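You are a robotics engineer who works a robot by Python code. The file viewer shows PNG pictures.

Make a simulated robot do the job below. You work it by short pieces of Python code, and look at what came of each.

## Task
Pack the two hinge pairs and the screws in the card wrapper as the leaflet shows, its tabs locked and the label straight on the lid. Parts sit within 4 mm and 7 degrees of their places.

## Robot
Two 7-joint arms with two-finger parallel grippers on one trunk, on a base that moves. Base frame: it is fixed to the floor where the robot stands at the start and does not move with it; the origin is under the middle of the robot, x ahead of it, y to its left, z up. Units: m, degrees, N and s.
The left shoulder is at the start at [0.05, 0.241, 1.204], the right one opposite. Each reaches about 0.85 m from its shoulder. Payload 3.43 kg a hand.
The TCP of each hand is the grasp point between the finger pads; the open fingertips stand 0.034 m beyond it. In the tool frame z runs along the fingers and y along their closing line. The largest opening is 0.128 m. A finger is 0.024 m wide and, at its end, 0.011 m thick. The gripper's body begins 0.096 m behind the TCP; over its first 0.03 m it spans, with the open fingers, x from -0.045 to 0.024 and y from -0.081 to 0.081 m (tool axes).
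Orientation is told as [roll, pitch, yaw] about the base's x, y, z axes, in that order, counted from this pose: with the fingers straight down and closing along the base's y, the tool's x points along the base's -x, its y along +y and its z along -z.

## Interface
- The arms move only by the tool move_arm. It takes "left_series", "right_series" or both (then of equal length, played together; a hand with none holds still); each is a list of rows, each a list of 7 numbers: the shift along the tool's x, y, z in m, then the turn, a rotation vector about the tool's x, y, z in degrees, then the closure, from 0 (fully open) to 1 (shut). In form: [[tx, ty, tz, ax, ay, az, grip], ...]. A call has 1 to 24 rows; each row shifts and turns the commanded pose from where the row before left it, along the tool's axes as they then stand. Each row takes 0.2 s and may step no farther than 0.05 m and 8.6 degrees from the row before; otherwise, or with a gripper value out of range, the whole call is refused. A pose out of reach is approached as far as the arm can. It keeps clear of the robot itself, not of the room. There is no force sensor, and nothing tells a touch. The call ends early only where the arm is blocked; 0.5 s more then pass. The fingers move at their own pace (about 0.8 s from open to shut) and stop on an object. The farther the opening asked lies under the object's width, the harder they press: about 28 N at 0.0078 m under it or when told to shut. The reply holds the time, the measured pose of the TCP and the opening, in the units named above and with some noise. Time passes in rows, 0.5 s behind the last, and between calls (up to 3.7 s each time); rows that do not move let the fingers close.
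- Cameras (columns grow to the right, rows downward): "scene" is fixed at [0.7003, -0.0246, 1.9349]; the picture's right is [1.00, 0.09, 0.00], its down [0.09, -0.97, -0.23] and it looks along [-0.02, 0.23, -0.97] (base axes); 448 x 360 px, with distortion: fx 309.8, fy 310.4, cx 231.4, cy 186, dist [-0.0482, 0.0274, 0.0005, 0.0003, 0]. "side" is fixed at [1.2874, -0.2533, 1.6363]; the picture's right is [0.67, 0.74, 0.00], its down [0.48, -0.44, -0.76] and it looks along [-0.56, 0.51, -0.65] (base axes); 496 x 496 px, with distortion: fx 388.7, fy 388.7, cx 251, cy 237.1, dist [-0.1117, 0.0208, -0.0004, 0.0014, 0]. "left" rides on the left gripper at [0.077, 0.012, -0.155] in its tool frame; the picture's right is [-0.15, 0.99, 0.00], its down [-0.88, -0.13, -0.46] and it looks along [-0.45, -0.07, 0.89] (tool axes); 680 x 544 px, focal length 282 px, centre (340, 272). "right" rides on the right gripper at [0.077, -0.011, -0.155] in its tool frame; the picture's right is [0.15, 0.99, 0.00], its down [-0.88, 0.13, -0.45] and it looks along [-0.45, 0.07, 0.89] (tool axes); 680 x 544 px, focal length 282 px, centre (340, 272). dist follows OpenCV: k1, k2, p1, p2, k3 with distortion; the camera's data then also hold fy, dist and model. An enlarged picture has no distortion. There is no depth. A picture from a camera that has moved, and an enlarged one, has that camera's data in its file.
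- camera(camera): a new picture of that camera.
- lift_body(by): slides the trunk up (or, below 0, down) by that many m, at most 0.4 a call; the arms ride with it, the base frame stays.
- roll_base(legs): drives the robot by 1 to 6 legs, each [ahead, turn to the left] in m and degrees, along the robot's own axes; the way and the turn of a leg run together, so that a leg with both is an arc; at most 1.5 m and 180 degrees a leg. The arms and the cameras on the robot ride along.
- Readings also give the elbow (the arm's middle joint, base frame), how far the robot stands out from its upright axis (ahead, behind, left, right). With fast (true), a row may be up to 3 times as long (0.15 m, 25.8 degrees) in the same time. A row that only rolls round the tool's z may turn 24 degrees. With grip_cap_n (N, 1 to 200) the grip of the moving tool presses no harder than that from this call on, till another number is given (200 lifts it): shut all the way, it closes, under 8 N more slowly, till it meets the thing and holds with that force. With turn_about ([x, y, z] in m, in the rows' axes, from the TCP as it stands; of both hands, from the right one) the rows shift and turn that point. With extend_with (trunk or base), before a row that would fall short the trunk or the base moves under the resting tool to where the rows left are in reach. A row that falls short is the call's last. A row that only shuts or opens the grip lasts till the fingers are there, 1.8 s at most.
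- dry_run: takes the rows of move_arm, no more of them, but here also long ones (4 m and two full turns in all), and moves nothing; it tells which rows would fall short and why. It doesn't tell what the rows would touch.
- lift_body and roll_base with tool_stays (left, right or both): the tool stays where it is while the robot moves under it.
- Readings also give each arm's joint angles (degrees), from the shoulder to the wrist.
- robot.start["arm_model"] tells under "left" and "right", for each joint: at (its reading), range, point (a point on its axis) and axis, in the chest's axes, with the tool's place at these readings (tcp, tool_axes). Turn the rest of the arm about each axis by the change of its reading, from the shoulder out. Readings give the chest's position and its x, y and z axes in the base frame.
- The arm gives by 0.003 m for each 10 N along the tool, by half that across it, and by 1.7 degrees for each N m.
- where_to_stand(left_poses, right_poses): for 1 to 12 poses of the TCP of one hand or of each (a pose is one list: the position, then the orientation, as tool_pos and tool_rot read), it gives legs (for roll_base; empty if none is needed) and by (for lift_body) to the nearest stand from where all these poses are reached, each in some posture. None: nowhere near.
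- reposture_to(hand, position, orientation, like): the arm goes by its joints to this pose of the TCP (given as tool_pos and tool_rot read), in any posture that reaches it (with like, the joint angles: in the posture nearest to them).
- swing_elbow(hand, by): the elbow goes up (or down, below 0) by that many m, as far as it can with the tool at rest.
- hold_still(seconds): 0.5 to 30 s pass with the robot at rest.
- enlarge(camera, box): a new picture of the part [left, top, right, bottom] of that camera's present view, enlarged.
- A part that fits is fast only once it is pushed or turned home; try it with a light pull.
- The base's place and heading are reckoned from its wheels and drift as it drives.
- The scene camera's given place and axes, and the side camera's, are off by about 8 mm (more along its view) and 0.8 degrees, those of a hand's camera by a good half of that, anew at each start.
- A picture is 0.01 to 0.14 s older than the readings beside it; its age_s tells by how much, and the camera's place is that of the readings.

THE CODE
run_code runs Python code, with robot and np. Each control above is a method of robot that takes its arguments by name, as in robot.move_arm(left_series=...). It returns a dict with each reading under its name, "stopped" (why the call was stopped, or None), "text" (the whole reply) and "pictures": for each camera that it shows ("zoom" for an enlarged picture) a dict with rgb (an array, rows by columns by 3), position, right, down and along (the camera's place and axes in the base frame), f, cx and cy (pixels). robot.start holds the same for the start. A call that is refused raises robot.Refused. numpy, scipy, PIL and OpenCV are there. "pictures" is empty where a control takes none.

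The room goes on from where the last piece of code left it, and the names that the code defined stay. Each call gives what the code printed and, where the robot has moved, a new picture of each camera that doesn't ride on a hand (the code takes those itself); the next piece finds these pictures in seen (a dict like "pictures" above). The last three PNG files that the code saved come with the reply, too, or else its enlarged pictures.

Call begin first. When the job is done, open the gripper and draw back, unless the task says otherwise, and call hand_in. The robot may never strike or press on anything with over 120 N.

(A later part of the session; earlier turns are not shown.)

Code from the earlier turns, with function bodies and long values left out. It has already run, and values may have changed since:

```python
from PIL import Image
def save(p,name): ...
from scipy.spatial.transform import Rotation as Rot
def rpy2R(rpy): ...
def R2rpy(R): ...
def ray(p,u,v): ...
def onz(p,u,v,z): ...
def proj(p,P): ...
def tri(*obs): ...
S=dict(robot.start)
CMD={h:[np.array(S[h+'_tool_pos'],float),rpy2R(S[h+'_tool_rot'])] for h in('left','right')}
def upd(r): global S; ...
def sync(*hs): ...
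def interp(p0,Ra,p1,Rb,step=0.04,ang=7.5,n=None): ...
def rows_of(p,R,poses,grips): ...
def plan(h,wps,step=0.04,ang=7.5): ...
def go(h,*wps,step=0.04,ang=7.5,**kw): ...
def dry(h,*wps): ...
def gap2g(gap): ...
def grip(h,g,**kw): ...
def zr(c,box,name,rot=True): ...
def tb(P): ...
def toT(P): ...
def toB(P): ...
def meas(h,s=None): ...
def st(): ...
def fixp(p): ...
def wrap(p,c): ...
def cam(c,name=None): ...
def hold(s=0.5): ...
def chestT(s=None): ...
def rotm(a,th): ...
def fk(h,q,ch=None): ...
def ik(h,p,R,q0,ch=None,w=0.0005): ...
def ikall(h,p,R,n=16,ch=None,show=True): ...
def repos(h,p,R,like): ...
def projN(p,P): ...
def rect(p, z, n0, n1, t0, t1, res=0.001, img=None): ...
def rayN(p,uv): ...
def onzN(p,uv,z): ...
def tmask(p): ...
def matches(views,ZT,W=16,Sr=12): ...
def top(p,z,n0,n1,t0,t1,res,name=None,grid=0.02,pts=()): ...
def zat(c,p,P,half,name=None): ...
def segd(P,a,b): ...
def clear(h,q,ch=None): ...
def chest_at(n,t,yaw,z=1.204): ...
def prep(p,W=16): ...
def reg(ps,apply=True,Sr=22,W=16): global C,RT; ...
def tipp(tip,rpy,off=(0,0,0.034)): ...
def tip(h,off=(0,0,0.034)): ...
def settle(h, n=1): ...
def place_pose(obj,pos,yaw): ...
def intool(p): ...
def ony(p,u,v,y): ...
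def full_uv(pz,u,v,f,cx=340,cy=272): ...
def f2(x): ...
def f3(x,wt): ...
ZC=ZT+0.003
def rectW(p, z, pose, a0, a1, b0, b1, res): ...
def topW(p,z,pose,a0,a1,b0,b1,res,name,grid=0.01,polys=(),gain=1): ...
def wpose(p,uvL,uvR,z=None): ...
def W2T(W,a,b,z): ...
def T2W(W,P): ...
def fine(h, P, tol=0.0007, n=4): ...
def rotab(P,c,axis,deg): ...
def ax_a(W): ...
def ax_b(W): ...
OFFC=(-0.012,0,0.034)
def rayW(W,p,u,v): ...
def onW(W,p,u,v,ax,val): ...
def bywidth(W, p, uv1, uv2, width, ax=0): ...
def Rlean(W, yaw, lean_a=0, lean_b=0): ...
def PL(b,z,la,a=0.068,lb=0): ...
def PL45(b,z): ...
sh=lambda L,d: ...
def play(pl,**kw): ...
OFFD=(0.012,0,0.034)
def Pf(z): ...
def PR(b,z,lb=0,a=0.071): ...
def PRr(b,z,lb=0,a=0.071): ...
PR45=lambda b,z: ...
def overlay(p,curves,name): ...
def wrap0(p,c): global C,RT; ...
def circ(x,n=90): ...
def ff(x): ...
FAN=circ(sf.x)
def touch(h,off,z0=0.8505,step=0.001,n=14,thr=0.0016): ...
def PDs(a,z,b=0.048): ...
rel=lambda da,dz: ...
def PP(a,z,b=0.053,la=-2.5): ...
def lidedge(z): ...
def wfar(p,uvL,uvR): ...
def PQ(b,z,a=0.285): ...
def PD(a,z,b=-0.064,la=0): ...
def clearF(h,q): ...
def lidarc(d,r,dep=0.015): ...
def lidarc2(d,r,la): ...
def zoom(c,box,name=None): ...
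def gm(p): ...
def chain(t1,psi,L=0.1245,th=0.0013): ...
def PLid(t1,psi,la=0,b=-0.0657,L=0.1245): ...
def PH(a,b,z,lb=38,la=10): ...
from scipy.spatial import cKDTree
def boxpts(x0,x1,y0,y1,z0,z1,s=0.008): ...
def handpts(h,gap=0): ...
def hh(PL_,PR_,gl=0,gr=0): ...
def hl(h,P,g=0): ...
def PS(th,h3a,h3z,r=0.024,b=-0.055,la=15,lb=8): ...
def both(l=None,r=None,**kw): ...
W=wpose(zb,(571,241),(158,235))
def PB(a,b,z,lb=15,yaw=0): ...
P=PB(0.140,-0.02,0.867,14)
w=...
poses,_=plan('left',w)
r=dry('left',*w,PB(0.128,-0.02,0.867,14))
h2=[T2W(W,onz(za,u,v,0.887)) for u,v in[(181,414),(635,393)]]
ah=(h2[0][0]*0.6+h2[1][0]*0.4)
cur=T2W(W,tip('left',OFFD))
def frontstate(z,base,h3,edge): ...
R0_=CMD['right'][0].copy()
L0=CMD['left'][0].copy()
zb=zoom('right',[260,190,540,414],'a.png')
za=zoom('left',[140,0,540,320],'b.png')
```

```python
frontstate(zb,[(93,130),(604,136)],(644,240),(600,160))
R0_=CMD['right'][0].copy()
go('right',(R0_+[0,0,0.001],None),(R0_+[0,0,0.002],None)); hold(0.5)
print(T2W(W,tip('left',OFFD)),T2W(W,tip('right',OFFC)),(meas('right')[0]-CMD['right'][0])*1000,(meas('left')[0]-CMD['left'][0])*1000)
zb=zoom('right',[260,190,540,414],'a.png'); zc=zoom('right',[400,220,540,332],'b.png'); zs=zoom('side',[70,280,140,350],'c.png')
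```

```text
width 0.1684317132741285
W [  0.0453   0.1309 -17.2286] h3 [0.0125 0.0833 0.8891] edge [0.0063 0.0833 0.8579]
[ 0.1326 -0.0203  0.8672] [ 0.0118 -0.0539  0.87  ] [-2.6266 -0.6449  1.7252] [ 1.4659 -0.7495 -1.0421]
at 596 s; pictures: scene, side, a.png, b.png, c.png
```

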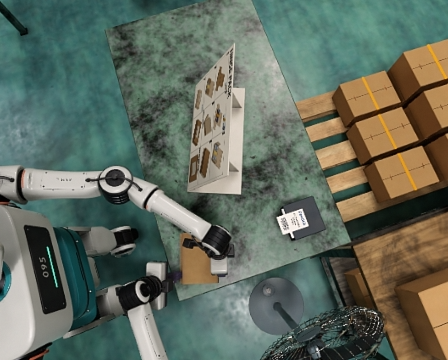

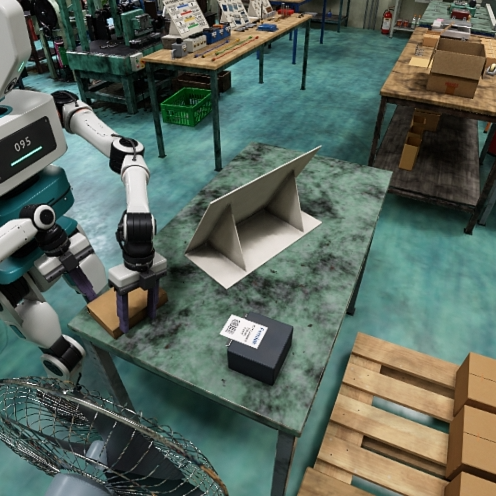

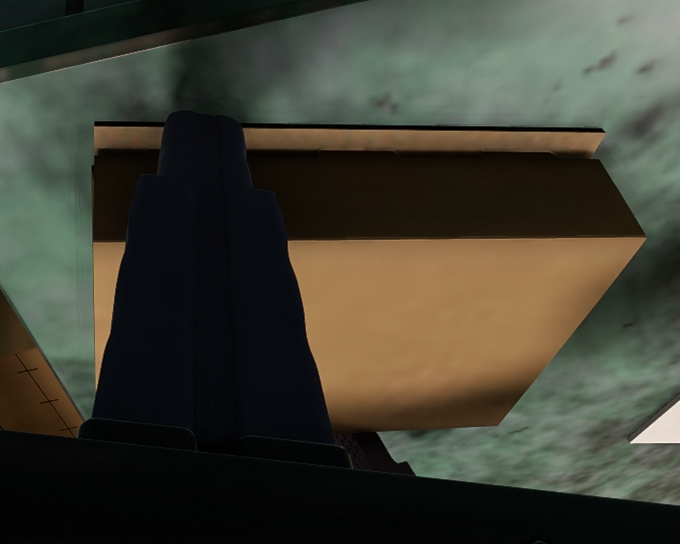

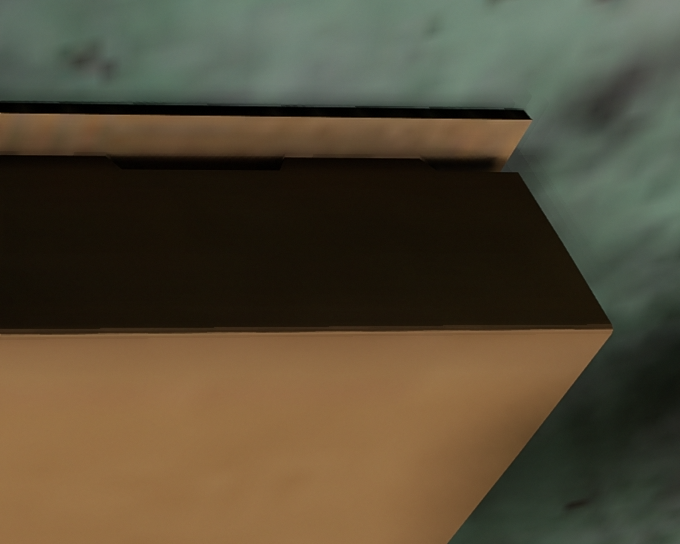

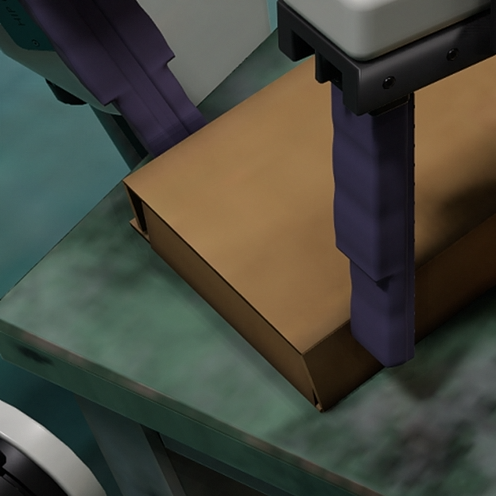

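```python
W=wpose(zb,(606,132),(94,126)); print(W)
print('tab',T2W(W,onz(zc,350,158,ZC)),'edge',onW(W,zc,519,173,1,0.0838),'h3',onW(W,zc,613,331,1,0.0838))
ims=[]
for i in range(2):
    go('right',(CMD['right'][0]+ax_a(W)*0.0018,None)); hold(0.5)
    print(T2W(W,tip('left',OFFD)),T2W(W,tip('right',OFFC)),(meas('right')[0]-CMD['right'][0])*1000,(meas('left')[0]-CMD['left'][0])*1000)
    zc=zoom('right',[400,220,540,332]); ims.append(np.clip(zc['rgb'][70:350]*1.6,0,255).astype(np.uint8))
Image.fromarray(np.vstack(ims)).save('a.png'); zs=zoom('side',[70,280,140,350],'c.png')
```

```text
width 0.16758741141512154
[  0.0439   0.131  -17.2562]
tab [0.0086 0.0552 0.853 ] edge [0.0086 0.0838 0.8567] h3 [0.0137 0.0838 0.8887]
[ 0.1307 -0.022   0.8672] [ 0.0107 -0.0552  0.8692] [-3.4313 -0.5159  0.9252] [ 1.4659 -0.7495 -1.0421]
[ 0.1307 -0.022   0.8672] [ 0.0121 -0.0547  0.869 ] [-3.5358 -0.0409  0.8252] [ 1.4659 -0.7495 -1.0421]
at 598 s; pictures: scene, side, a.png, c.png
```

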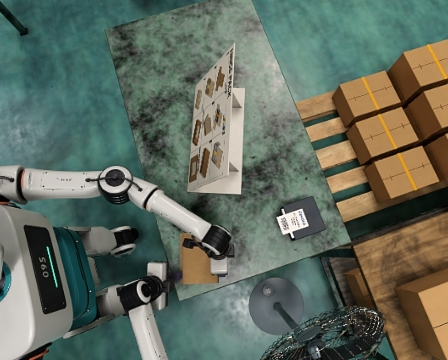

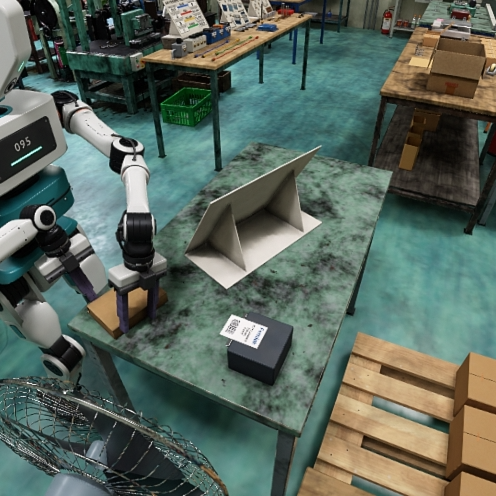

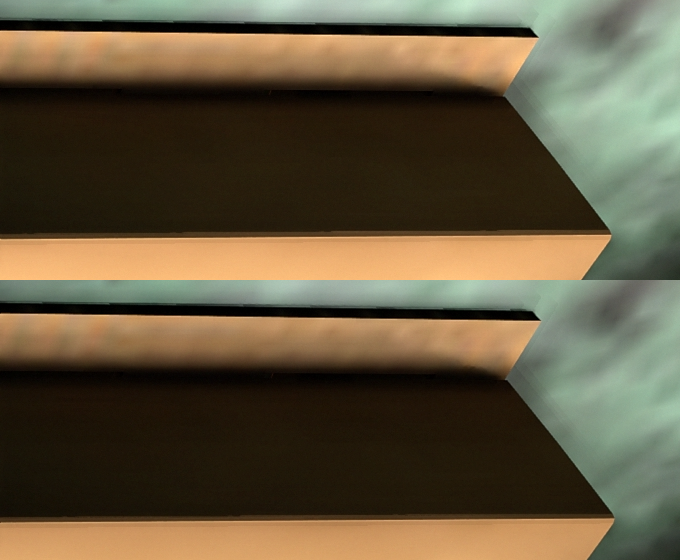

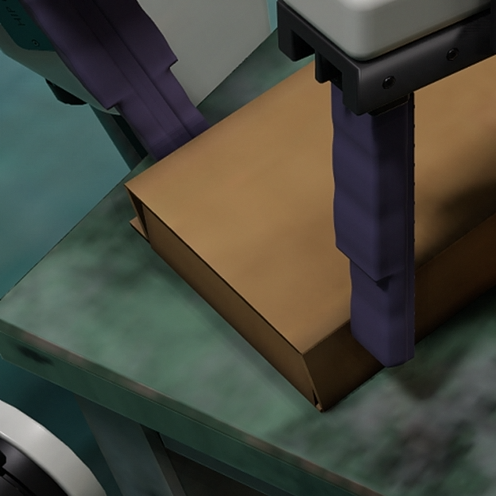

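```python
st()
pz=zoom('side',[70,280,140,350],'a.png')
pr=zoom('right',[260,190,540,414],'b.png')
pl=cam('left','c.png')
print(W)
print('R',T2W(W,tip('right',OFFC)),'L',T2W(W,tip('left',OFFD)))
```

```text
left [0.1759 0.0756 0.9003] [-14.   -0.3 -17.2] gap 0.07 err mm [ 1.5 -0.7 -1. ] deg [-0.1 -0.2 -0. ] J [  78  -13  -80   40  -96   80 -147] elb [-0.01  0.35  1.14]
right [0.0189 0.0783 0.8986] [  8.2 -14.3 -22.4] gap 0.0 err mm [-3.5 -0.   0.8] deg [0.1 0.5 0.1] J [  77   41  -95  132 -123   86  -65] elb [-0.05 -0.23  1.15]
t 597.9 chest [-0.3502  0.1929  1.2058] stopped None
[  0.0439   0.131  -17.2562]
R [ 0.0121 -0.0547  0.869 ] L [ 0.1307 -0.022   0.8672]
at 598 s; pictures: a.png, b.png, c.png
```

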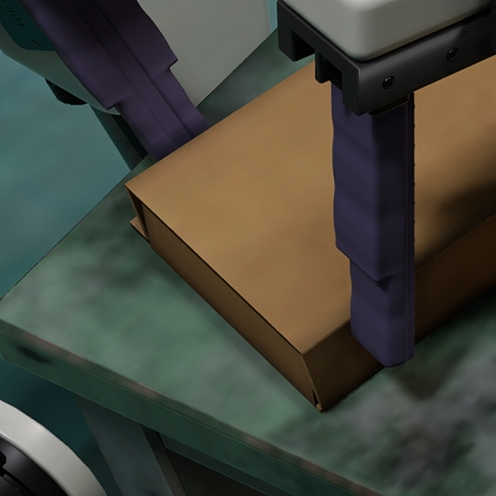

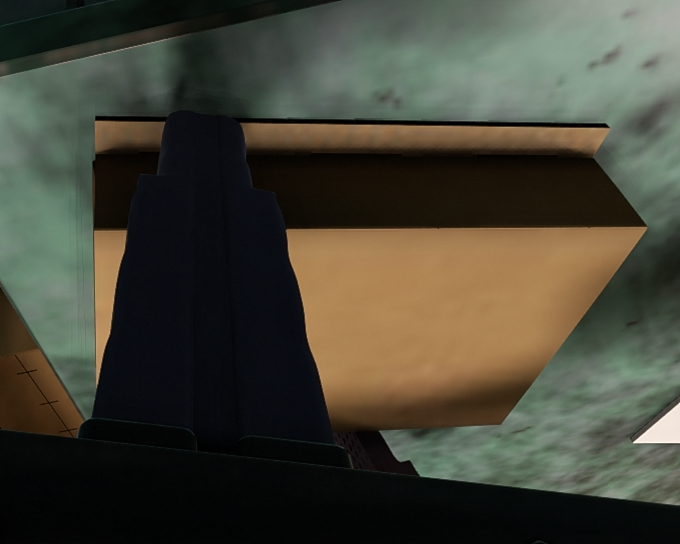

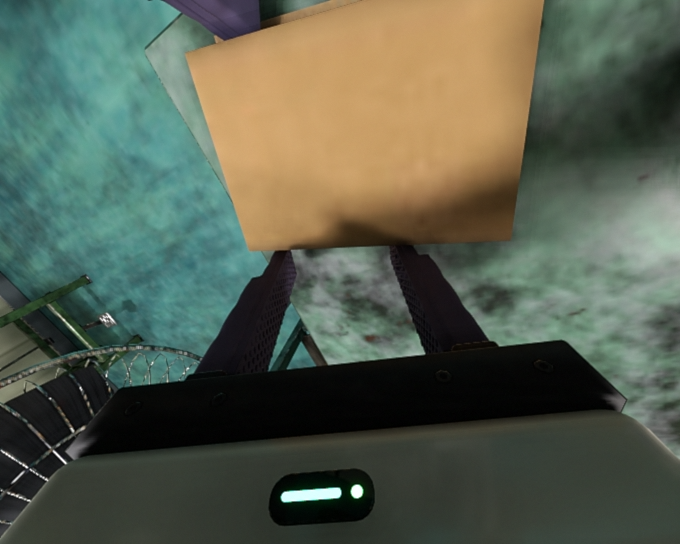

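```python
pr=zoom('right',[400,215,530,319],'b.png')
im=pr['rgb'].astype(float)
im2=(255*(im/255)**0.5).astype(np.uint8)
from PIL import Image
Image.fromarray(im2).save('b.png')
pr2=zoom('right',[280,215,410,319],'c.png')
Image.fromarray((255*(pr2['rgb']/255.)**0.5).astype(np.uint8)).save('c.png')
```

```text
at 598 s; pictures: b.png, c.png
```

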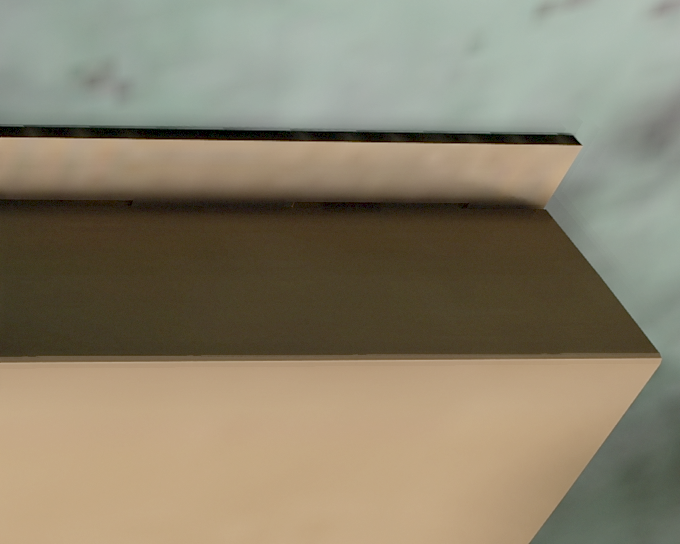

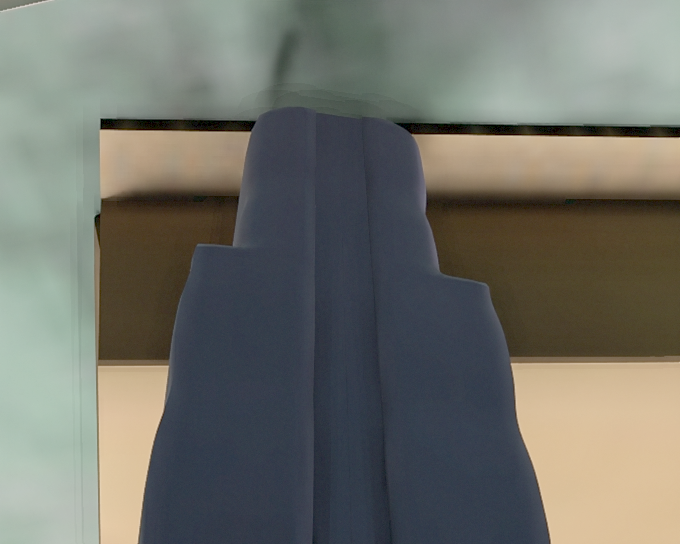

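```python
print('lid corner',onW(W,pr,660,358,1,0.0833),'wall foot',onW(W,pr,547,208,1,0.0833),'base corner',onW(W,pr,582,145,1,0.0835))
print(CMD['left'][0],CMD['right'][0])
L0=CMD['left']
L1=(L0[0]+0.008*ax_a(W),L0[1])
L2=(L0[0]+0.008*ax_a(W)+np.array([0,0,0.05]),L0[1])
L3=PH(0.075,0.045,0.925)
L4=PH(0.028,0.03,0.905)
L5=PH(0.028,0.03,0.884)
g=gap2g(0.07)
print(dry('left',(L1[0],L1[1],g),(L2[0],L2[1],g),(L3[0],L3[1],1),(L4[0],L4[1],1),(L5[0],L5[1],1)))
from scipy.spatial.transform import Slerp
def path_hh(Ps,PR,gl=0.07,gr=0):
    out=[]
    for A,B in zip(Ps[:-1],Ps[1:]):
        sl=Slerp([0,1],Rot.from_matrix([A[1],B[1]]))
        out.append(round(min(hh(((1-s)*A[0]+s*B[0],sl(s).as_matrix()),PR,gl,gr) for s in np.linspace(0,1,9)),3))
    return out
print(path_hh([L0,L1,L2,L3,L4,L5],CMD['right'][:2]))
```

```text
lid corner [0.014  0.0833 0.8863] wall foot [0.0126 0.0833 0.854 ] base corner [0.0009 0.0835 0.8533]
[0.1744 0.0764 0.9013] [0.0224 0.0784 0.8978]
every row is in reach
{'stopped': None, 'text': 'every row is in reach', 'every row is in reach': '', 'pictures': {}}
[0.048, 0.055, 0.056, 0.043, 0.041]
at 598 s; pictures: scene, side
```

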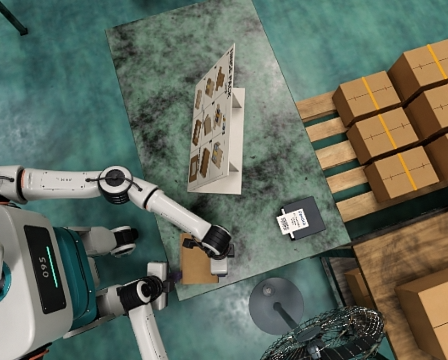

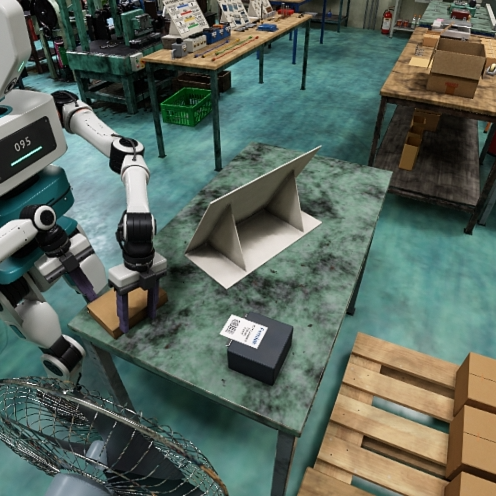

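```python
R0=CMD['right']
go('right',(R0[0]-0.0025*ax_a(W),R0[1],1))
go('left',(L1[0],L1[1],g),step=0.004)
st()
pr=zoom('right',[260,190,540,414],'a.png')
print('R',T2W(W,tip('right',OFFC)))
```

```text
Traceback (most recent call last):
  File "code134", line 4, in <module>
    st()
    ~~^^
  File "code15", line 10, in st
    p,R=meas(h); e=Rot.from_matrix(R@CMD[h][1].T).as_rotvec(degrees=True)
        ~~~~^^^
  File "code15", line 7, in meas
    return toT(s[h+'_tool_pos']),RT.T@rpy2R(s[h+'_tool_rot'])
                                      ~~~~~^^^^^^^^^^^^^^^^^^
  File "code2", line 4, in rpy2R
    def rpy2R(rpy): return Rot.from_euler('xyz',rpy,degrees=True).as_matrix()@R0
                           ~~~~~~~~~~~~~~~~~~~~~~~~~~~~~~~~~~~~~~~~~~~~~~~~~~^~~
ValueError: setting an array element with a sequence. The requested array has an inhomogeneous shape after 2 dimensions. The detected shape was (2, 3) + inhomogeneous part.
at 599 s; pictures: scene, side
```

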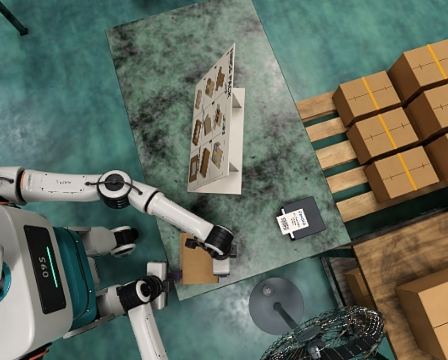

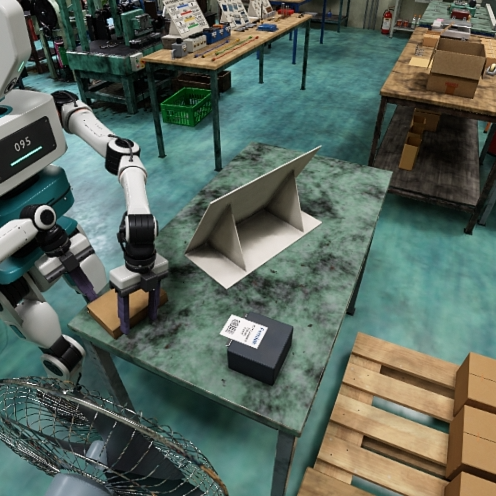

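```python
RR0=R0
R0=np.diag([-1.,1,-1])
import types
used=set()
def names(c):
    s=set(c.co_names)
    for k in c.co_consts:
        if isinstance(k,types.CodeType): s|=names(k)
    return s
G=globals()
for k,v in list(G.items()):
    if isinstance(v,types.FunctionType) and v.__globals__ is G: used|=names(v.__code__)
print(sorted(k for k in used if k in G and not callable(G[k]) and not isinstance(G[k],types.ModuleType)))
st()
pr=zoom('right',[260,190,540,414],'a.png')
print('R',T2W(W,tip('right',OFFC)))
```

```text
['C', 'CAL', 'CMD', 'Dc', 'FAN', 'FT', 'GR', 'HE', 'LEAF', 'LEAF2', 'MOUNT', 'OFFC', 'OFFD', 'OFFP', 'OFFQ', 'Pst', 'R0', 'REF', 'RT', 'Rc', 'S', 'W', 'WL3', 'WR', 'X', 'ZC', 'ZT', '_AM', 'base', 'dofs', 'nn', 'obs', 'p', 'robot', 'tt', 'x']
left [0.1795 0.0741 0.8998] [-14.    0.2 -17.3] gap 0.07 err mm [-2.6  0.1 -1.5] deg [ 0.1  0.3 -0.1] J [  78  -15  -80   35  -95   81 -150] elb [-0.02  0.34  1.15]
right [0.0191 0.0785 0.8988] [  8.2 -14.7 -22.6] gap 0.0 err mm [-1.  -0.6  1. ] deg [-0.   0.2 -0.1] J [  77   41  -95  132 -123   86  -64] elb [-0.05 -0.23  1.15]
t 599.1 chest [-0.3505  0.1931  1.2058] stopped None
R [ 0.0124 -0.0546  0.8693]
at 599 s; pictures: a.png
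```

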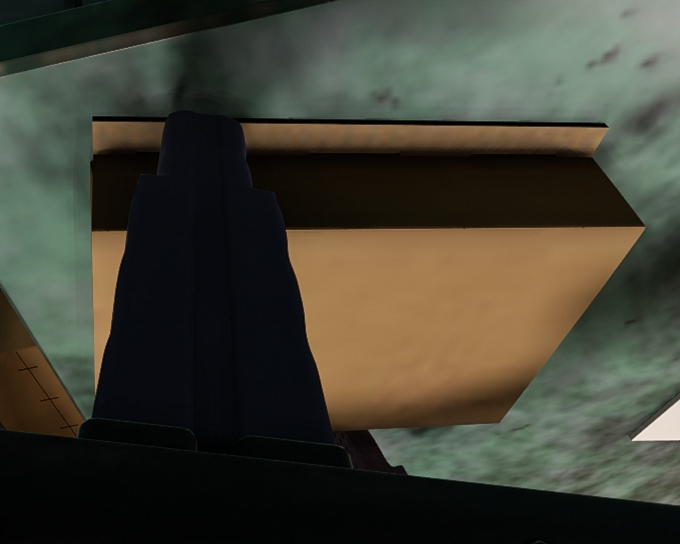

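```python
go('left',(L1[0]+0.004*ax_a(W),L1[1]),step=0.004)
go('left',(L2[0]+0.004*ax_a(W),L2[1]),step=0.02)
go('left',(L3[0],L3[1],1),(L4[0],L4[1],1),step=0.025,grip_cap_n=20)
st()
pr=zoom('right',[260,190,540,414],'a.png')
pz=zoom('side',[70,280,140,350],'b.png')
print('L',T2W(W,tip('left',OFFC)))
```

```text
left [0.0755 0.1651 0.9389] [-10.1  37.6  72.4] gap 0.0001 err mm [-1.7  1.4  0.1] deg [ 0.4 -0.2 -0.3] J [ 60  29 -68 103 -97  66 -41] elb [-0.06  0.58  1.07]
right [0.0192 0.0785 0.8989] [  8.3 -14.6 -22.6] gap 0.0 err mm [-0.8 -0.6  1.1] deg [ 0.1  0.2 -0.1] J [  76   41  -95  132 -124   86  -64] elb [-0.05 -0.23  1.15]
t 604.3 chest [-0.3491  0.1934  1.2071] stopped None
L [0.026  0.031  0.9051]
at 604 s; pictures: scene, side, a.png, b.png
```

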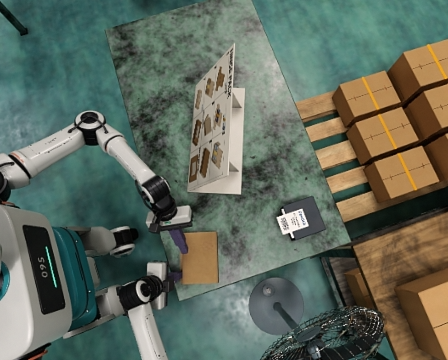

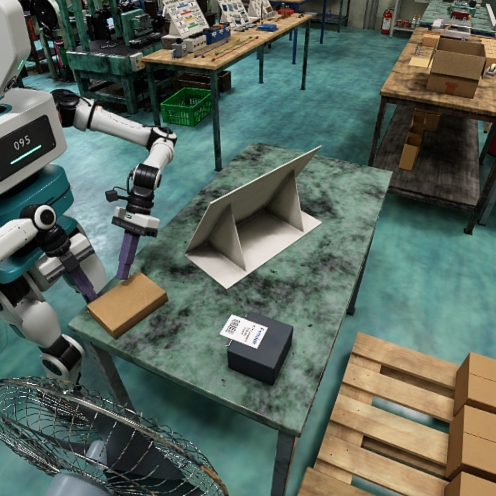

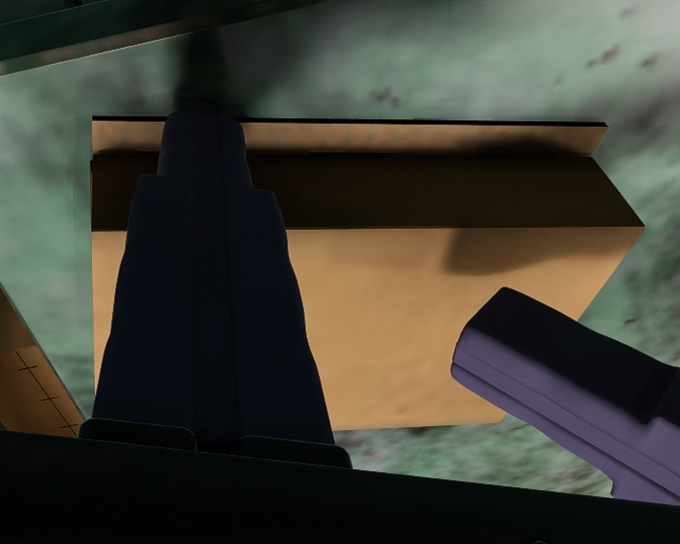

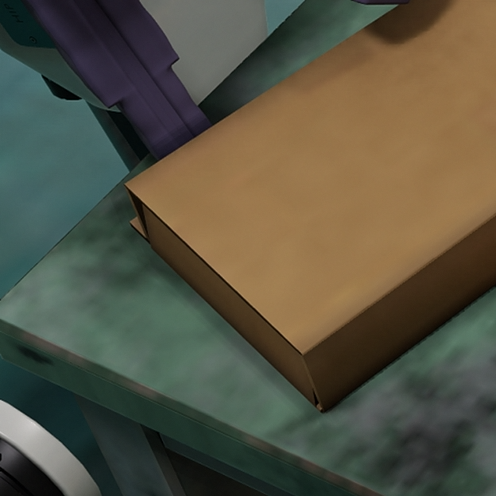

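```python
for z in (0.892,0.888,0.886,0.884,0.882,0.880):
    P_=PH(0.026,0.015,z)
    go('left',(P_[0],P_[1],1),step=0.006)
    tp=T2W(W,tip('left',OFFC))
    print(z,tp,'give mm',round((tp[2]-z)*1000,1))
    if tp[2]-z>0.0045: break
st()
pr=zoom('right',[260,190,540,414],'a.png')
print(hh(CMD['left'],CMD['right']))
```

```text
0.892 [0.0231 0.0143 0.891 ] give mm -1.0
0.888 [0.0241 0.016  0.8868] give mm -1.2
0.886 [0.0237 0.0179 0.8868] give mm 0.8
0.884 [0.0237 0.0178 0.8866] give mm 2.6
0.882 [0.0237 0.0179 0.8864] give mm 4.4
0.88 [0.0238 0.0178 0.8863] give mm 6.3
left [0.0694 0.1534 0.9201] [-10.3  37.9  72.2] gap 0.0001 err mm [-1.4  3.3  6.3] deg [ 0.  -0.3 -0.4] J [  58   27  -70  102 -100   64  -41] elb [-0.06  0.57  1.07]
right [0.0187 0.0797 0.8998] [  8.3 -14.8 -22.6] gap 0.0 err mm [-1.4  0.6  2. ] deg [ 0.   0.  -0.1] J [  76   41  -95  132 -124   86  -64] elb [-0.05 -0.23  1.15]
t 607.8 chest [-0.3508  0.1945  1.2068] stopped None
0.033
at 608 s; pictures: scene, side, a.png
```

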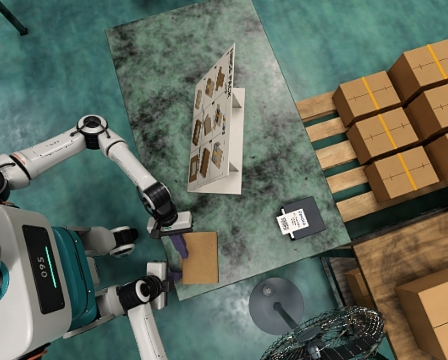

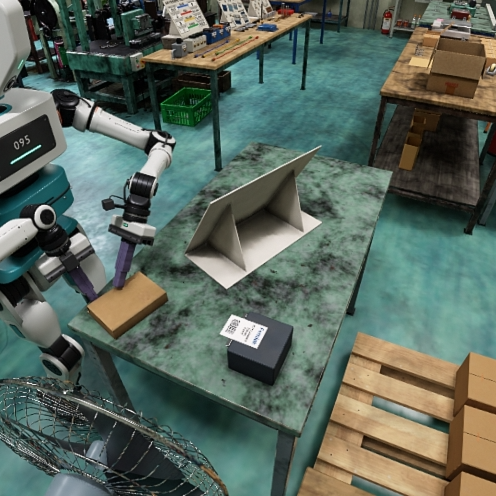

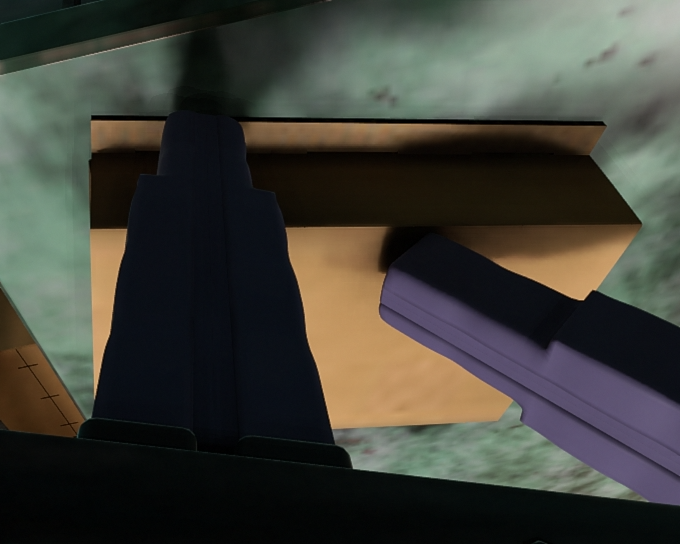

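```python
Rq=CMD['right']
go('right',(Rq[0]-0.012*ax_a(W),Rq[1],1),step=0.004)
pa=zoom('right',[260,190,540,414],'a.png')
P_=PH(0.026,0.015,0.895)
go('left',(P_[0],P_[1],1),step=0.004)
P_=PH(0.03,0.04,0.92)
go('left',(P_[0],P_[1],1),step=0.02)
hold(1.5)
pb=zoom('right',[260,190,540,414],'b.png')
pz=zoom('side',[70,280,140,350],'c.png')
st()
```

```text
left [0.0814 0.1739 0.9527] [-10.   37.7  72.4] gap 0.0001 err mm [-0.7  1.2 -1.1] deg [ 0.3 -0.1 -0.3] J [ 61  30 -67 103 -95  68 -42] elb [-0.06  0.58  1.08]
right [0.0098 0.0805 0.8988] [  8.3 -14.8 -22.6] gap 0.0 err mm [ 1.2 -2.2  1. ] deg [ 0.   0.  -0.1] J [  76   40  -95  134 -125   87  -62] elb [-0.05 -0.23  1.15]
t 612.8 chest [-0.3491  0.193   1.2071] stopped None
at 613 s; pictures: scene, side, a.png, b.png, c.png
```

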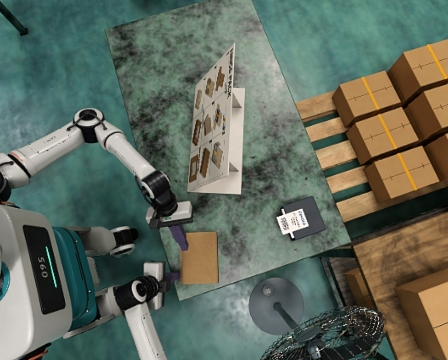

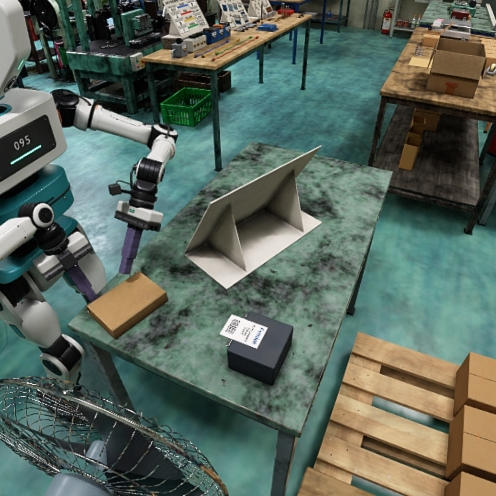

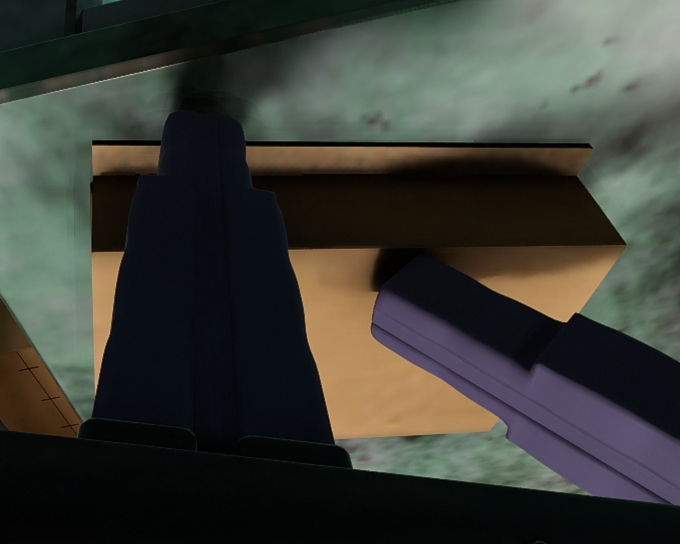

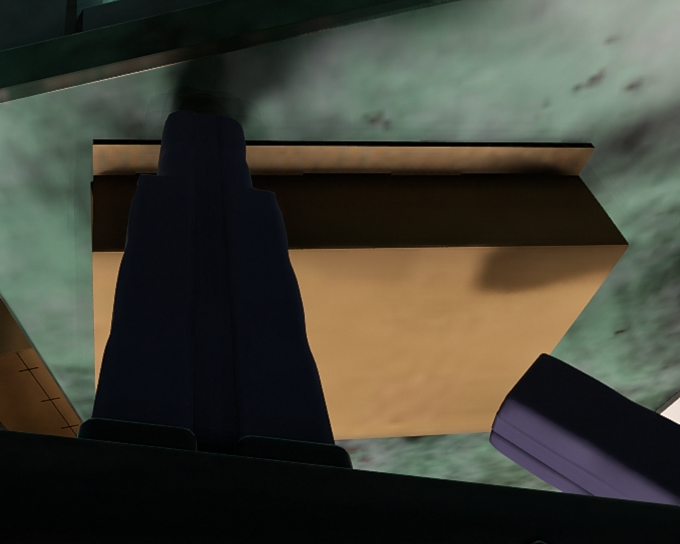

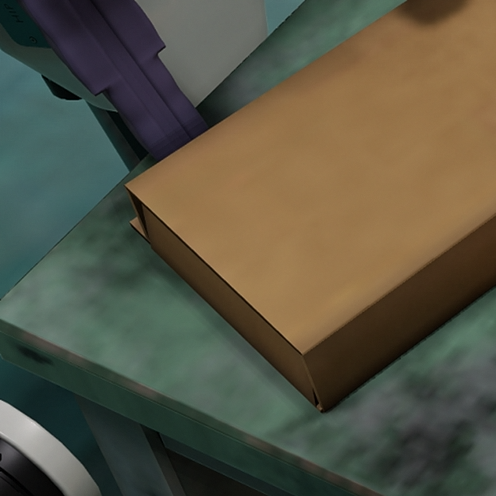

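```python
Rq=CMD['right']
P_=PH(0.05,0.10,0.93)
both(l=[(P_[0],P_[1],1)],r=[(Rq[0]-0.03*ax_a(W)+np.array([0,0,0.015]),Rq[1],1)])
pl=cam('left','a.png')
pr=zoom('right',[280,250,490,418],'b.png')
Image.fromarray((255*(pr['rgb']/255.)**0.6).astype(np.uint8)).save('b.png')
st()
```

```text
left [0.1157 0.2248 0.9643] [-10.   37.7  72.4] gap 0.0001 err mm [-3.2  0.7  0.5] deg [ 0.3 -0.1 -0.3] J [ 62  34 -64  97 -88  71 -52] elb [-0.07  0.6   1.09]
right [-0.0187  0.0899  0.9135] [  8.3 -14.8 -22.6] gap 0.0 err mm [ 1.3 -1.7  0.7] deg [ 0.   0.  -0.1] J [  76   38  -94  138 -123   91  -56] elb [-0.04 -0.22  1.14]
t 614.2 chest [-0.349   0.1931  1.2071] stopped None
at 614 s; pictures: scene, side, a.png, b.png
```

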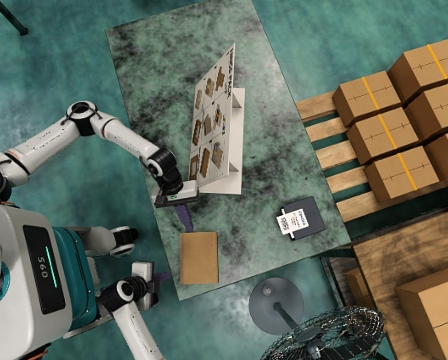

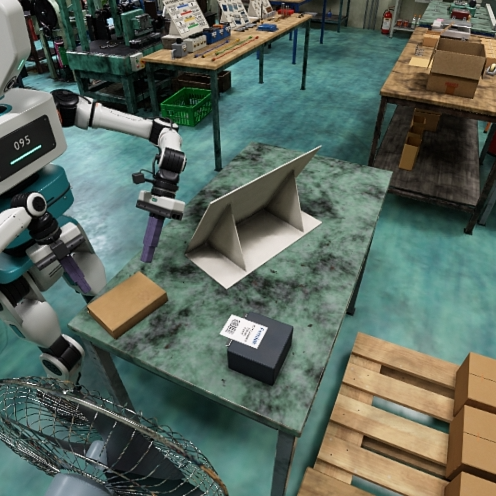

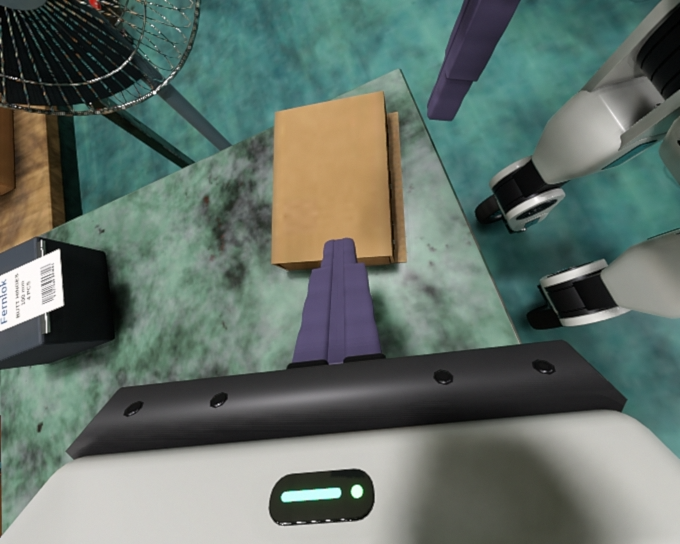

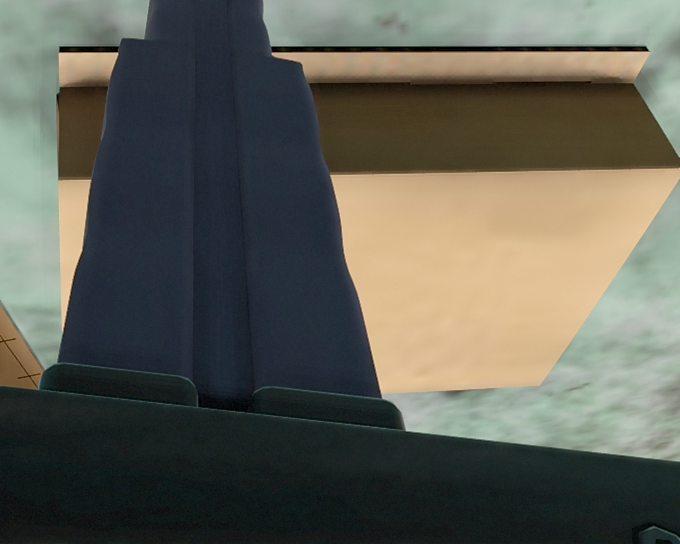

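```python
pl=zoom('left',[0,220,130,380],'a.png')
ps=zoom('scene',[180,120,240,200],'b.png')
pz=zoom('side',[210,300,300,390],'c.png')
```

```text
at 614 s; pictures: a.png, b.png, c.png
```

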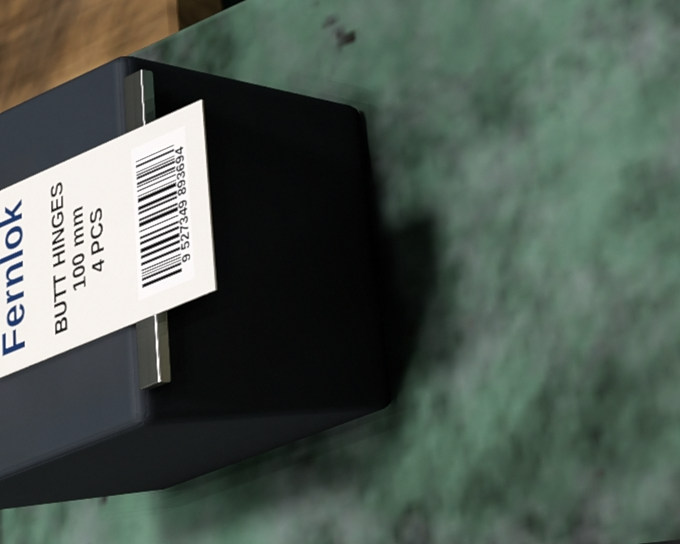

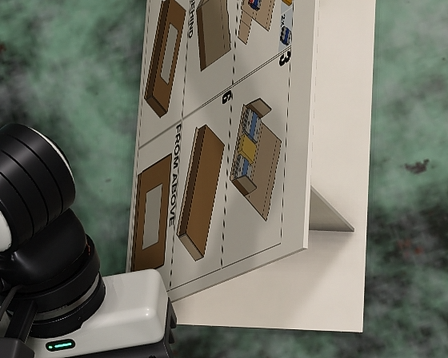

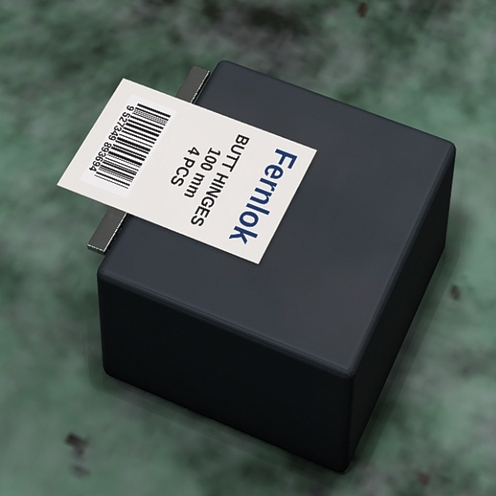

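```python
def Rlab(head,tilt,s):
    h_,t_=np.radians([head,tilt])
    z_=np.array([np.cos(h_)*np.cos(t_),np.sin(h_)*np.cos(t_),-np.sin(t_)]); x_=s*np.array([-np.sin(h_),np.cos(h_),0])
    return np.c_[x_,np.cross(z_,x_),z_]
for s_ in (1,-1):
    Pp=tipp([0.408,0.12,0.9325],Rlab(0,6,s_))
    Pq=tipp(W2T(W,0.071,-0.031,0.902),Rlab(W[2]+90,12,s_))
    print('side',s_,'pick'); o1=ikall('right',*Pp)
    for o in o1: print('     ',clear('right',o[0]),clearF('right',o[0]))
    print('place'); o2=ikall('right',*Pq)
    for o in o2: print('     ',clear('right',o[0]),clearF('right',o[0]))
```

```text
side 1 pick
   [  76   13 -117   69  -14  -63 -146] margin 26 elb [ 0.   -0.09  1.12]
   [ 33   2 -37  69 128  36 -17] margin 25 elb [-0.11 -0.04  0.95]
   [ 27  -8 -19  69 -58 -26 149] margin 15 elb [-0.14  0.01  0.94]
      (np.float64(0.467), np.float64(0.211), np.float64(0.202)) [0.271, 0.271, 0.311]
      (np.float64(0.471), np.float64(0.21), np.float64(0.202)) [0.37, 0.336, 0.311]
      (np.float64(0.445), np.float64(0.211), np.float64(0.202)) [0.425, 0.354, 0.311]
place
   [ -1  29   0 100 103 -69  13] margin 44 elb [-0.27 -0.2   0.94]
   [  63   67 -105  100   13   36  133] margin 39 elb [-0.16 -0.32  1.14]
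   [  81   63 -128  100 -149  -39  -60] margin 15 elb [-0.14 -0.31  1.17]
   [   0   19    8  100  -86   79 -165] margin 7 elb [-0.27 -0.15  0.92]
   [  93   -8  147  100  -67 -111  -82] margin 0 elb [ 0.01 -0.01  1.21]
   [ 93  -8 147 100 113 111  98] margin 0 elb [ 0.01 -0.01  1.21]
      (np.float64(0.654), np.float64(0.523), np.float64(0.295)) [0.454, 0.183, 0.183]
      (np.float64(0.655), np.float64(0.523), np.float64(0.295)) [0.36, 0.183, 0.183]
      (np.float64(0.655), np.float64(0.523), np.float64(0.295)) [0.342, 0.183, 0.183]
      (np.float64(0.641), np.float64(0.523), np.float64(0.295)) [0.464, 0.183, 0.183]
      (np.float64(0.406), np.float64(0.406), np.float64(0.295)) [0.347, 0.183, 0.183]
      (np.float64(0.406), np.float64(0.406), np.float64(0.295)) [0.347, 0.183, 0.183]
side -1 pick
   [ 39   9 -51  69 -46 -43  -7] margin 32 elb [-0.09 -0.08  0.98]
   [ 27  -9 -18  69 122  25 149] margin 14 elb [-0.14  0.01  0.94]
      (np.float64(0.486), np.float64(0.211), np.float64(0.202)) [0.331, 0.315, 0.311]
      (np.float64(0.444), np.float64(0.211), np.float64(0.202)) [0.426, 0.355, 0.311]
place
   [ 15  60 -42 100 -35  40 -10] margin 44 elb [-0.23 -0.31  1.05]
   [  0  40 -10 100 -66  58   9] margin 44 elb [-0.27 -0.24  0.97]
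   [  82   63 -129  100 -148  -39  120] margin 16 elb [-0.13 -0.31  1.17]
   [   0   19    8  100   94  -79 -165] margin 7 elb [-0.27 -0.15  0.91]
   [ 20  62 -49 100 152 -39 165] margin 7 elb [-0.22 -0.31  1.06]
   [ 93  -8 147 100 113 111 -82] margin 0 elb [ 0.01 -0.01  1.21]
      (np.float64(0.655), np.float64(0.523), np.float64(0.295)) [0.404, 0.183, 0.183]
      (np.float64(0.655), np.float64(0.523), np.float64(0.295)) [0.44, 0.183, 0.183]
      (np.float64(0.655), np.float64(0.523), np.float64(0.295)) [0.341, 0.183, 0.183]
      (np.float64(0.64), np.float64(0.523), np.float64(0.295)) [0.464, 0.183, 0.183]
      (np.float64(0.655), np.float64(0.523), np.float64(0.295)) [0.397, 0.183, 0.183]
      (np.float64(0.406), np.float64(0.406), np.float64(0.295)) [0.347, 0.183, 0.183]
at 614 s; pictures: none, as the robot has not moved
```

```python
print('near-left',tri((pl,217,291),(pz,124,78)))
print('near-right',tri((pl,203,100),(pz,57,185)))
print(onz(pz,317,150,0.933),onz(pz,260,264,0.933),onz(pz,124,78,0.933),onz(pz,57,185,0.933))
print('plate',tri((pl,170,382),(pz,192,66)),tri((pl,153,71),(pz,87,246)))
PLw=(np.array([0.0,0.36,1.05]),CMD['left'][1])
q_,e_,m_=ik('left',*PLw,np.array([62,34,-64,97,-88,71,-52.]))
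print(np.round(q_),e_,m_,clear('left',q_),hl('left',PLw,0))
print(hl('left',CMD['left'],0))
```

```text
near-left (array([0.3949, 0.1498, 0.9244]), [0.0, 0.0])
near-right (array([0.3942, 0.0892, 0.9248]), [0.0001, 0.0001])
[0.4868 0.1423 0.933 ] [0.4867 0.0832 0.933 ] [0.3982 0.1437 0.933 ] [0.3973 0.084  0.933 ]
plate (array([0.418 , 0.1694, 0.922 ]), [0.0002, 0.0002]) (array([0.4174, 0.0695, 0.9221]), [0.0002, 0.0002])
[ 82.  73. -76. 125. -62.  67. -57.] 3.371854429492728e-05 19.027897717083334 (np.float64(0.559), np.float64(0.344), np.float64(0.213)) 0.185
0.027
at 614 s; pictures: none, as the robot has not moved
```

```python
Lc=CMD['left']
go('left',(Lc[0]+np.array([-0.04,0,0.03]),None),(PLw[0],None),step=0.03)
PRa=(np.array([0.0,-0.02,1.06]),CMD['right'][1])
go('right',(CMD['right'][0]+np.array([0,0,0.06]),None),(PRa[0],None))
st()
print([k for k in S.keys() if 'joint' in k])
qa=np.array(S['right_joints']) if 'right_joints' in S else None
print(qa)
```

```text
left [0.0003 0.3587 1.0503] [-10.   37.7  72.4] gap 0.0001 err mm [ 0.3 -1.3  0.3] deg [ 0.3 -0.1 -0.3] J [ 59  68 -49 125 -68  76 -52] elb [-0.19  0.72  1.15]
right [ 0.0002 -0.0194  1.0609] [  8.5 -14.7 -22.6] gap 0.0 err mm [0.2 0.6 0.9] deg [0.3 0.1 0. ] J [ 92  64 -71 141 -90  96 -81] elb [-0.14 -0.32  1.22]
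t 617.9 chest [-0.349   0.1931  1.2071] stopped None
['left_joint angles', 'right_joint angles', "right joints allow a turn about the tool's z of"]
None
at 618 s; pictures: scene, side
```

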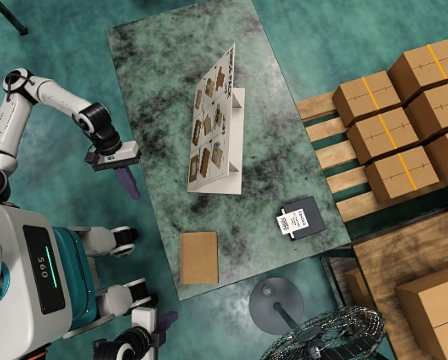

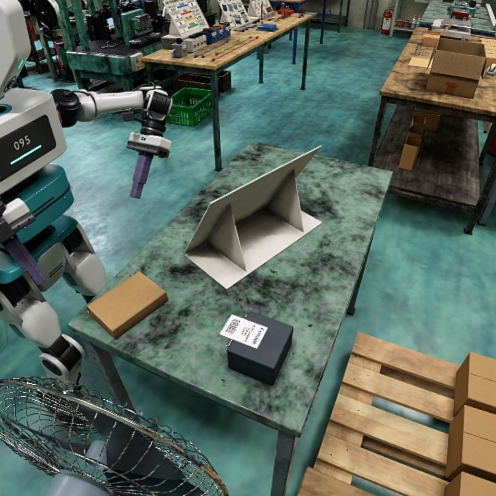

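```python
def JJ(h): return np.array(S[h+'_joint angles'],float)
FF=np.vstack([FAN,(FAN-FAN.mean(0))*0.8+FAN.mean(0)+[0,0.045,0],(FAN-FAN.mean(0))*0.4+FAN.mean(0)+[0,0.07,0]])
def hf(h,P,g=0): return round(float(cKDTree(FF).query(handpts(h,g)@P[1].T+P[0])[0].min()),3)
def lowz(h,P,g=0): return round(float((handpts(h,g)@P[1].T+P[0])[:,2].min()),3)
qa=JJ('right')
PRb=(np.array([0.16,0.04,1.06]),Rlab(20,15,-1))
qb,e_,m_=ik('right',*PRb,np.array([35,40,-55,100,-45,-10,-7.]))
print(np.round(qb),e_,m_)
for s_ in np.linspace(0,1,11):
    q_=qa+(qb-qa)*s_; a_,B_,pts_=fk('right',q_)
    print(np.round(a_,2),'elb',np.round(pts_[3],2),'fan',hf('right',(a_,B_)),clearF('right',q_),'leaf',hl('right',(a_,B_)),'hh',hh(CMD['left'],(a_,B_)),'low',lowz('right',(a_,B_)))
```

```text
[ 32.  59. -47. 138.   3. -54. -27.] 0.00018188558352560193 5.710068123730025
[ 0.   -0.02  1.06] elb [-0.14 -0.31  1.22] fan 0.281 [0.362, 0.354, 0.306] leaf 0.356 hh 0.296 low 1.023
[-0.03  0.05  1.05] elb [-0.13 -0.31  1.2 ] fan 0.328 [0.353, 0.344, 0.379] leaf 0.336 hh 0.255 low 1.015
[-0.07  0.11  1.07] elb [-0.13 -0.31  1.19] fan 0.345 [0.346, 0.336, 0.396] leaf 0.319 hh 0.195 low 1.032
[-0.09  0.16  1.11] elb [-0.13 -0.31  1.17] fan 0.322 [0.34, 0.329, 0.387] leaf 0.323 hh 0.163 low 1.077
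[-0.08  0.19  1.16] elb [-0.14 -0.31  1.16] fan 0.31 [0.337, 0.323, 0.378] leaf 0.318 hh 0.159 low 1.133
[-0.05  0.21  1.21] elb [-0.14 -0.31  1.14] fan 0.302 [0.336, 0.319, 0.37] leaf 0.307 hh 0.135 low 1.156
[-0.    0.2   1.23] elb [-0.15 -0.31  1.12] fan 0.295 [0.337, 0.317, 0.364] leaf 0.289 hh 0.138 low 1.133
[0.06 0.17 1.23] elb [-0.15 -0.31  1.11] fan 0.296 [0.34, 0.316, 0.358] leaf 0.245 hh 0.177 low 1.114
[0.11 0.13 1.2 ] elb [-0.16 -0.3   1.09] fan 0.286 [0.346, 0.317, 0.353] leaf 0.206 hh 0.23 low 1.092
[0.15 0.09 1.14] elb [-0.17 -0.3   1.08] fan 0.239 [0.354, 0.319, 0.325] leaf 0.204 hh 0.27 low 1.054
[0.16 0.04 1.06] elb [-0.19 -0.3   1.07] fan 0.211 [0.364, 0.322, 0.278] leaf 0.245 hh 0.283 low 1.007
at 618 s; pictures: none, as the robot has not moved
```

```python
PRb=(np.array([0.24,0.08,1.06]),Rlab(10,15,-1))
qb,e_,m_=ik('right',*PRb,np.array([45,30,-60,100,-35,-40,-7.]))
print(np.round(qb),e_,m_)
rows_=[]
for s_ in np.linspace(0,1,11):
    q_=qa+(qb-qa)*s_; a_,B_,pts_=fk('right',q_)
    rows_.append((hf('right',(a_,B_)),min(clearF('right',q_)),hl('right',(a_,B_)),hh(CMD['left'],(a_,B_)),lowz('right',(a_,B_))))
print(np.min(rows_,0))
if np.min(rows_)>0.1:
    try:
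        repos('right',*PRb,qb)
    except robot.Refused as e: print('refused',e)
st()
pr=cam('right','a.png')
```

```text
[ 36.  32. -45. 122.  -4. -67. -39.] 1.6132309411197768e-05 22.376020547410235
[0.22  0.272 0.167 0.097 1.007]
left [0.0003 0.3587 1.0503] [-10.   37.7  72.4] gap 0.0001 err mm [ 0.3 -1.3  0.3] deg [ 0.3 -0.1 -0.3] J [ 59  68 -49 125 -68  76 -52] elb [-0.19  0.72  1.15]
right [ 0.0002 -0.0194  1.0609] [  8.5 -14.7 -22.6] gap 0.0 err mm [0.2 0.6 0.9] deg [0.3 0.1 0. ] J [ 92  64 -71 141 -90  96 -81] elb [-0.14 -0.32  1.22]
t 617.9 chest [-0.349   0.1931  1.2071] stopped None
at 618 s; pictures: a.png
```

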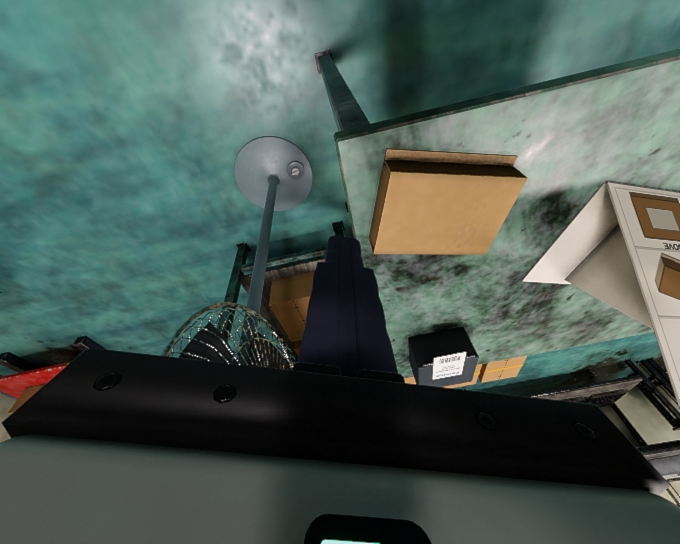

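```python
pr1=zoom('right',[400,315,500,395],'a.png')
pbx=zoom('right',[355,125,545,277],'b.png')
go('left',([-0.01,0.47,1.06],None))
try:
    repos('right',*PRb,qb)
except robot.Refused as e: print('refused',e)
st()
pr=cam('right','c.png')
```

```text
left [-0.0101  0.4704  1.0583] [-10.   37.7  72.4] gap 0.0001 err mm [-0.1  0.4 -1.7] deg [ 0.3 -0.1 -0.3] J [ 52  86 -43 117 -54  80 -75] elb [-0.28  0.74  1.2 ]
right [0.2398 0.0799 1.0595] [-75.   -0.  100.1] gap 0.0 err mm [-0.2 -0.1 -0.5] deg [ 0.  -0.   0.1] J [ 61  44 -74 122  -1 -68 -13] elb [-0.08 -0.24  1.09]
t 623.1 chest [-0.3504  0.1928  1.2054] stopped None
at 623 s; pictures: scene, side, a.png, b.png, c.png
```

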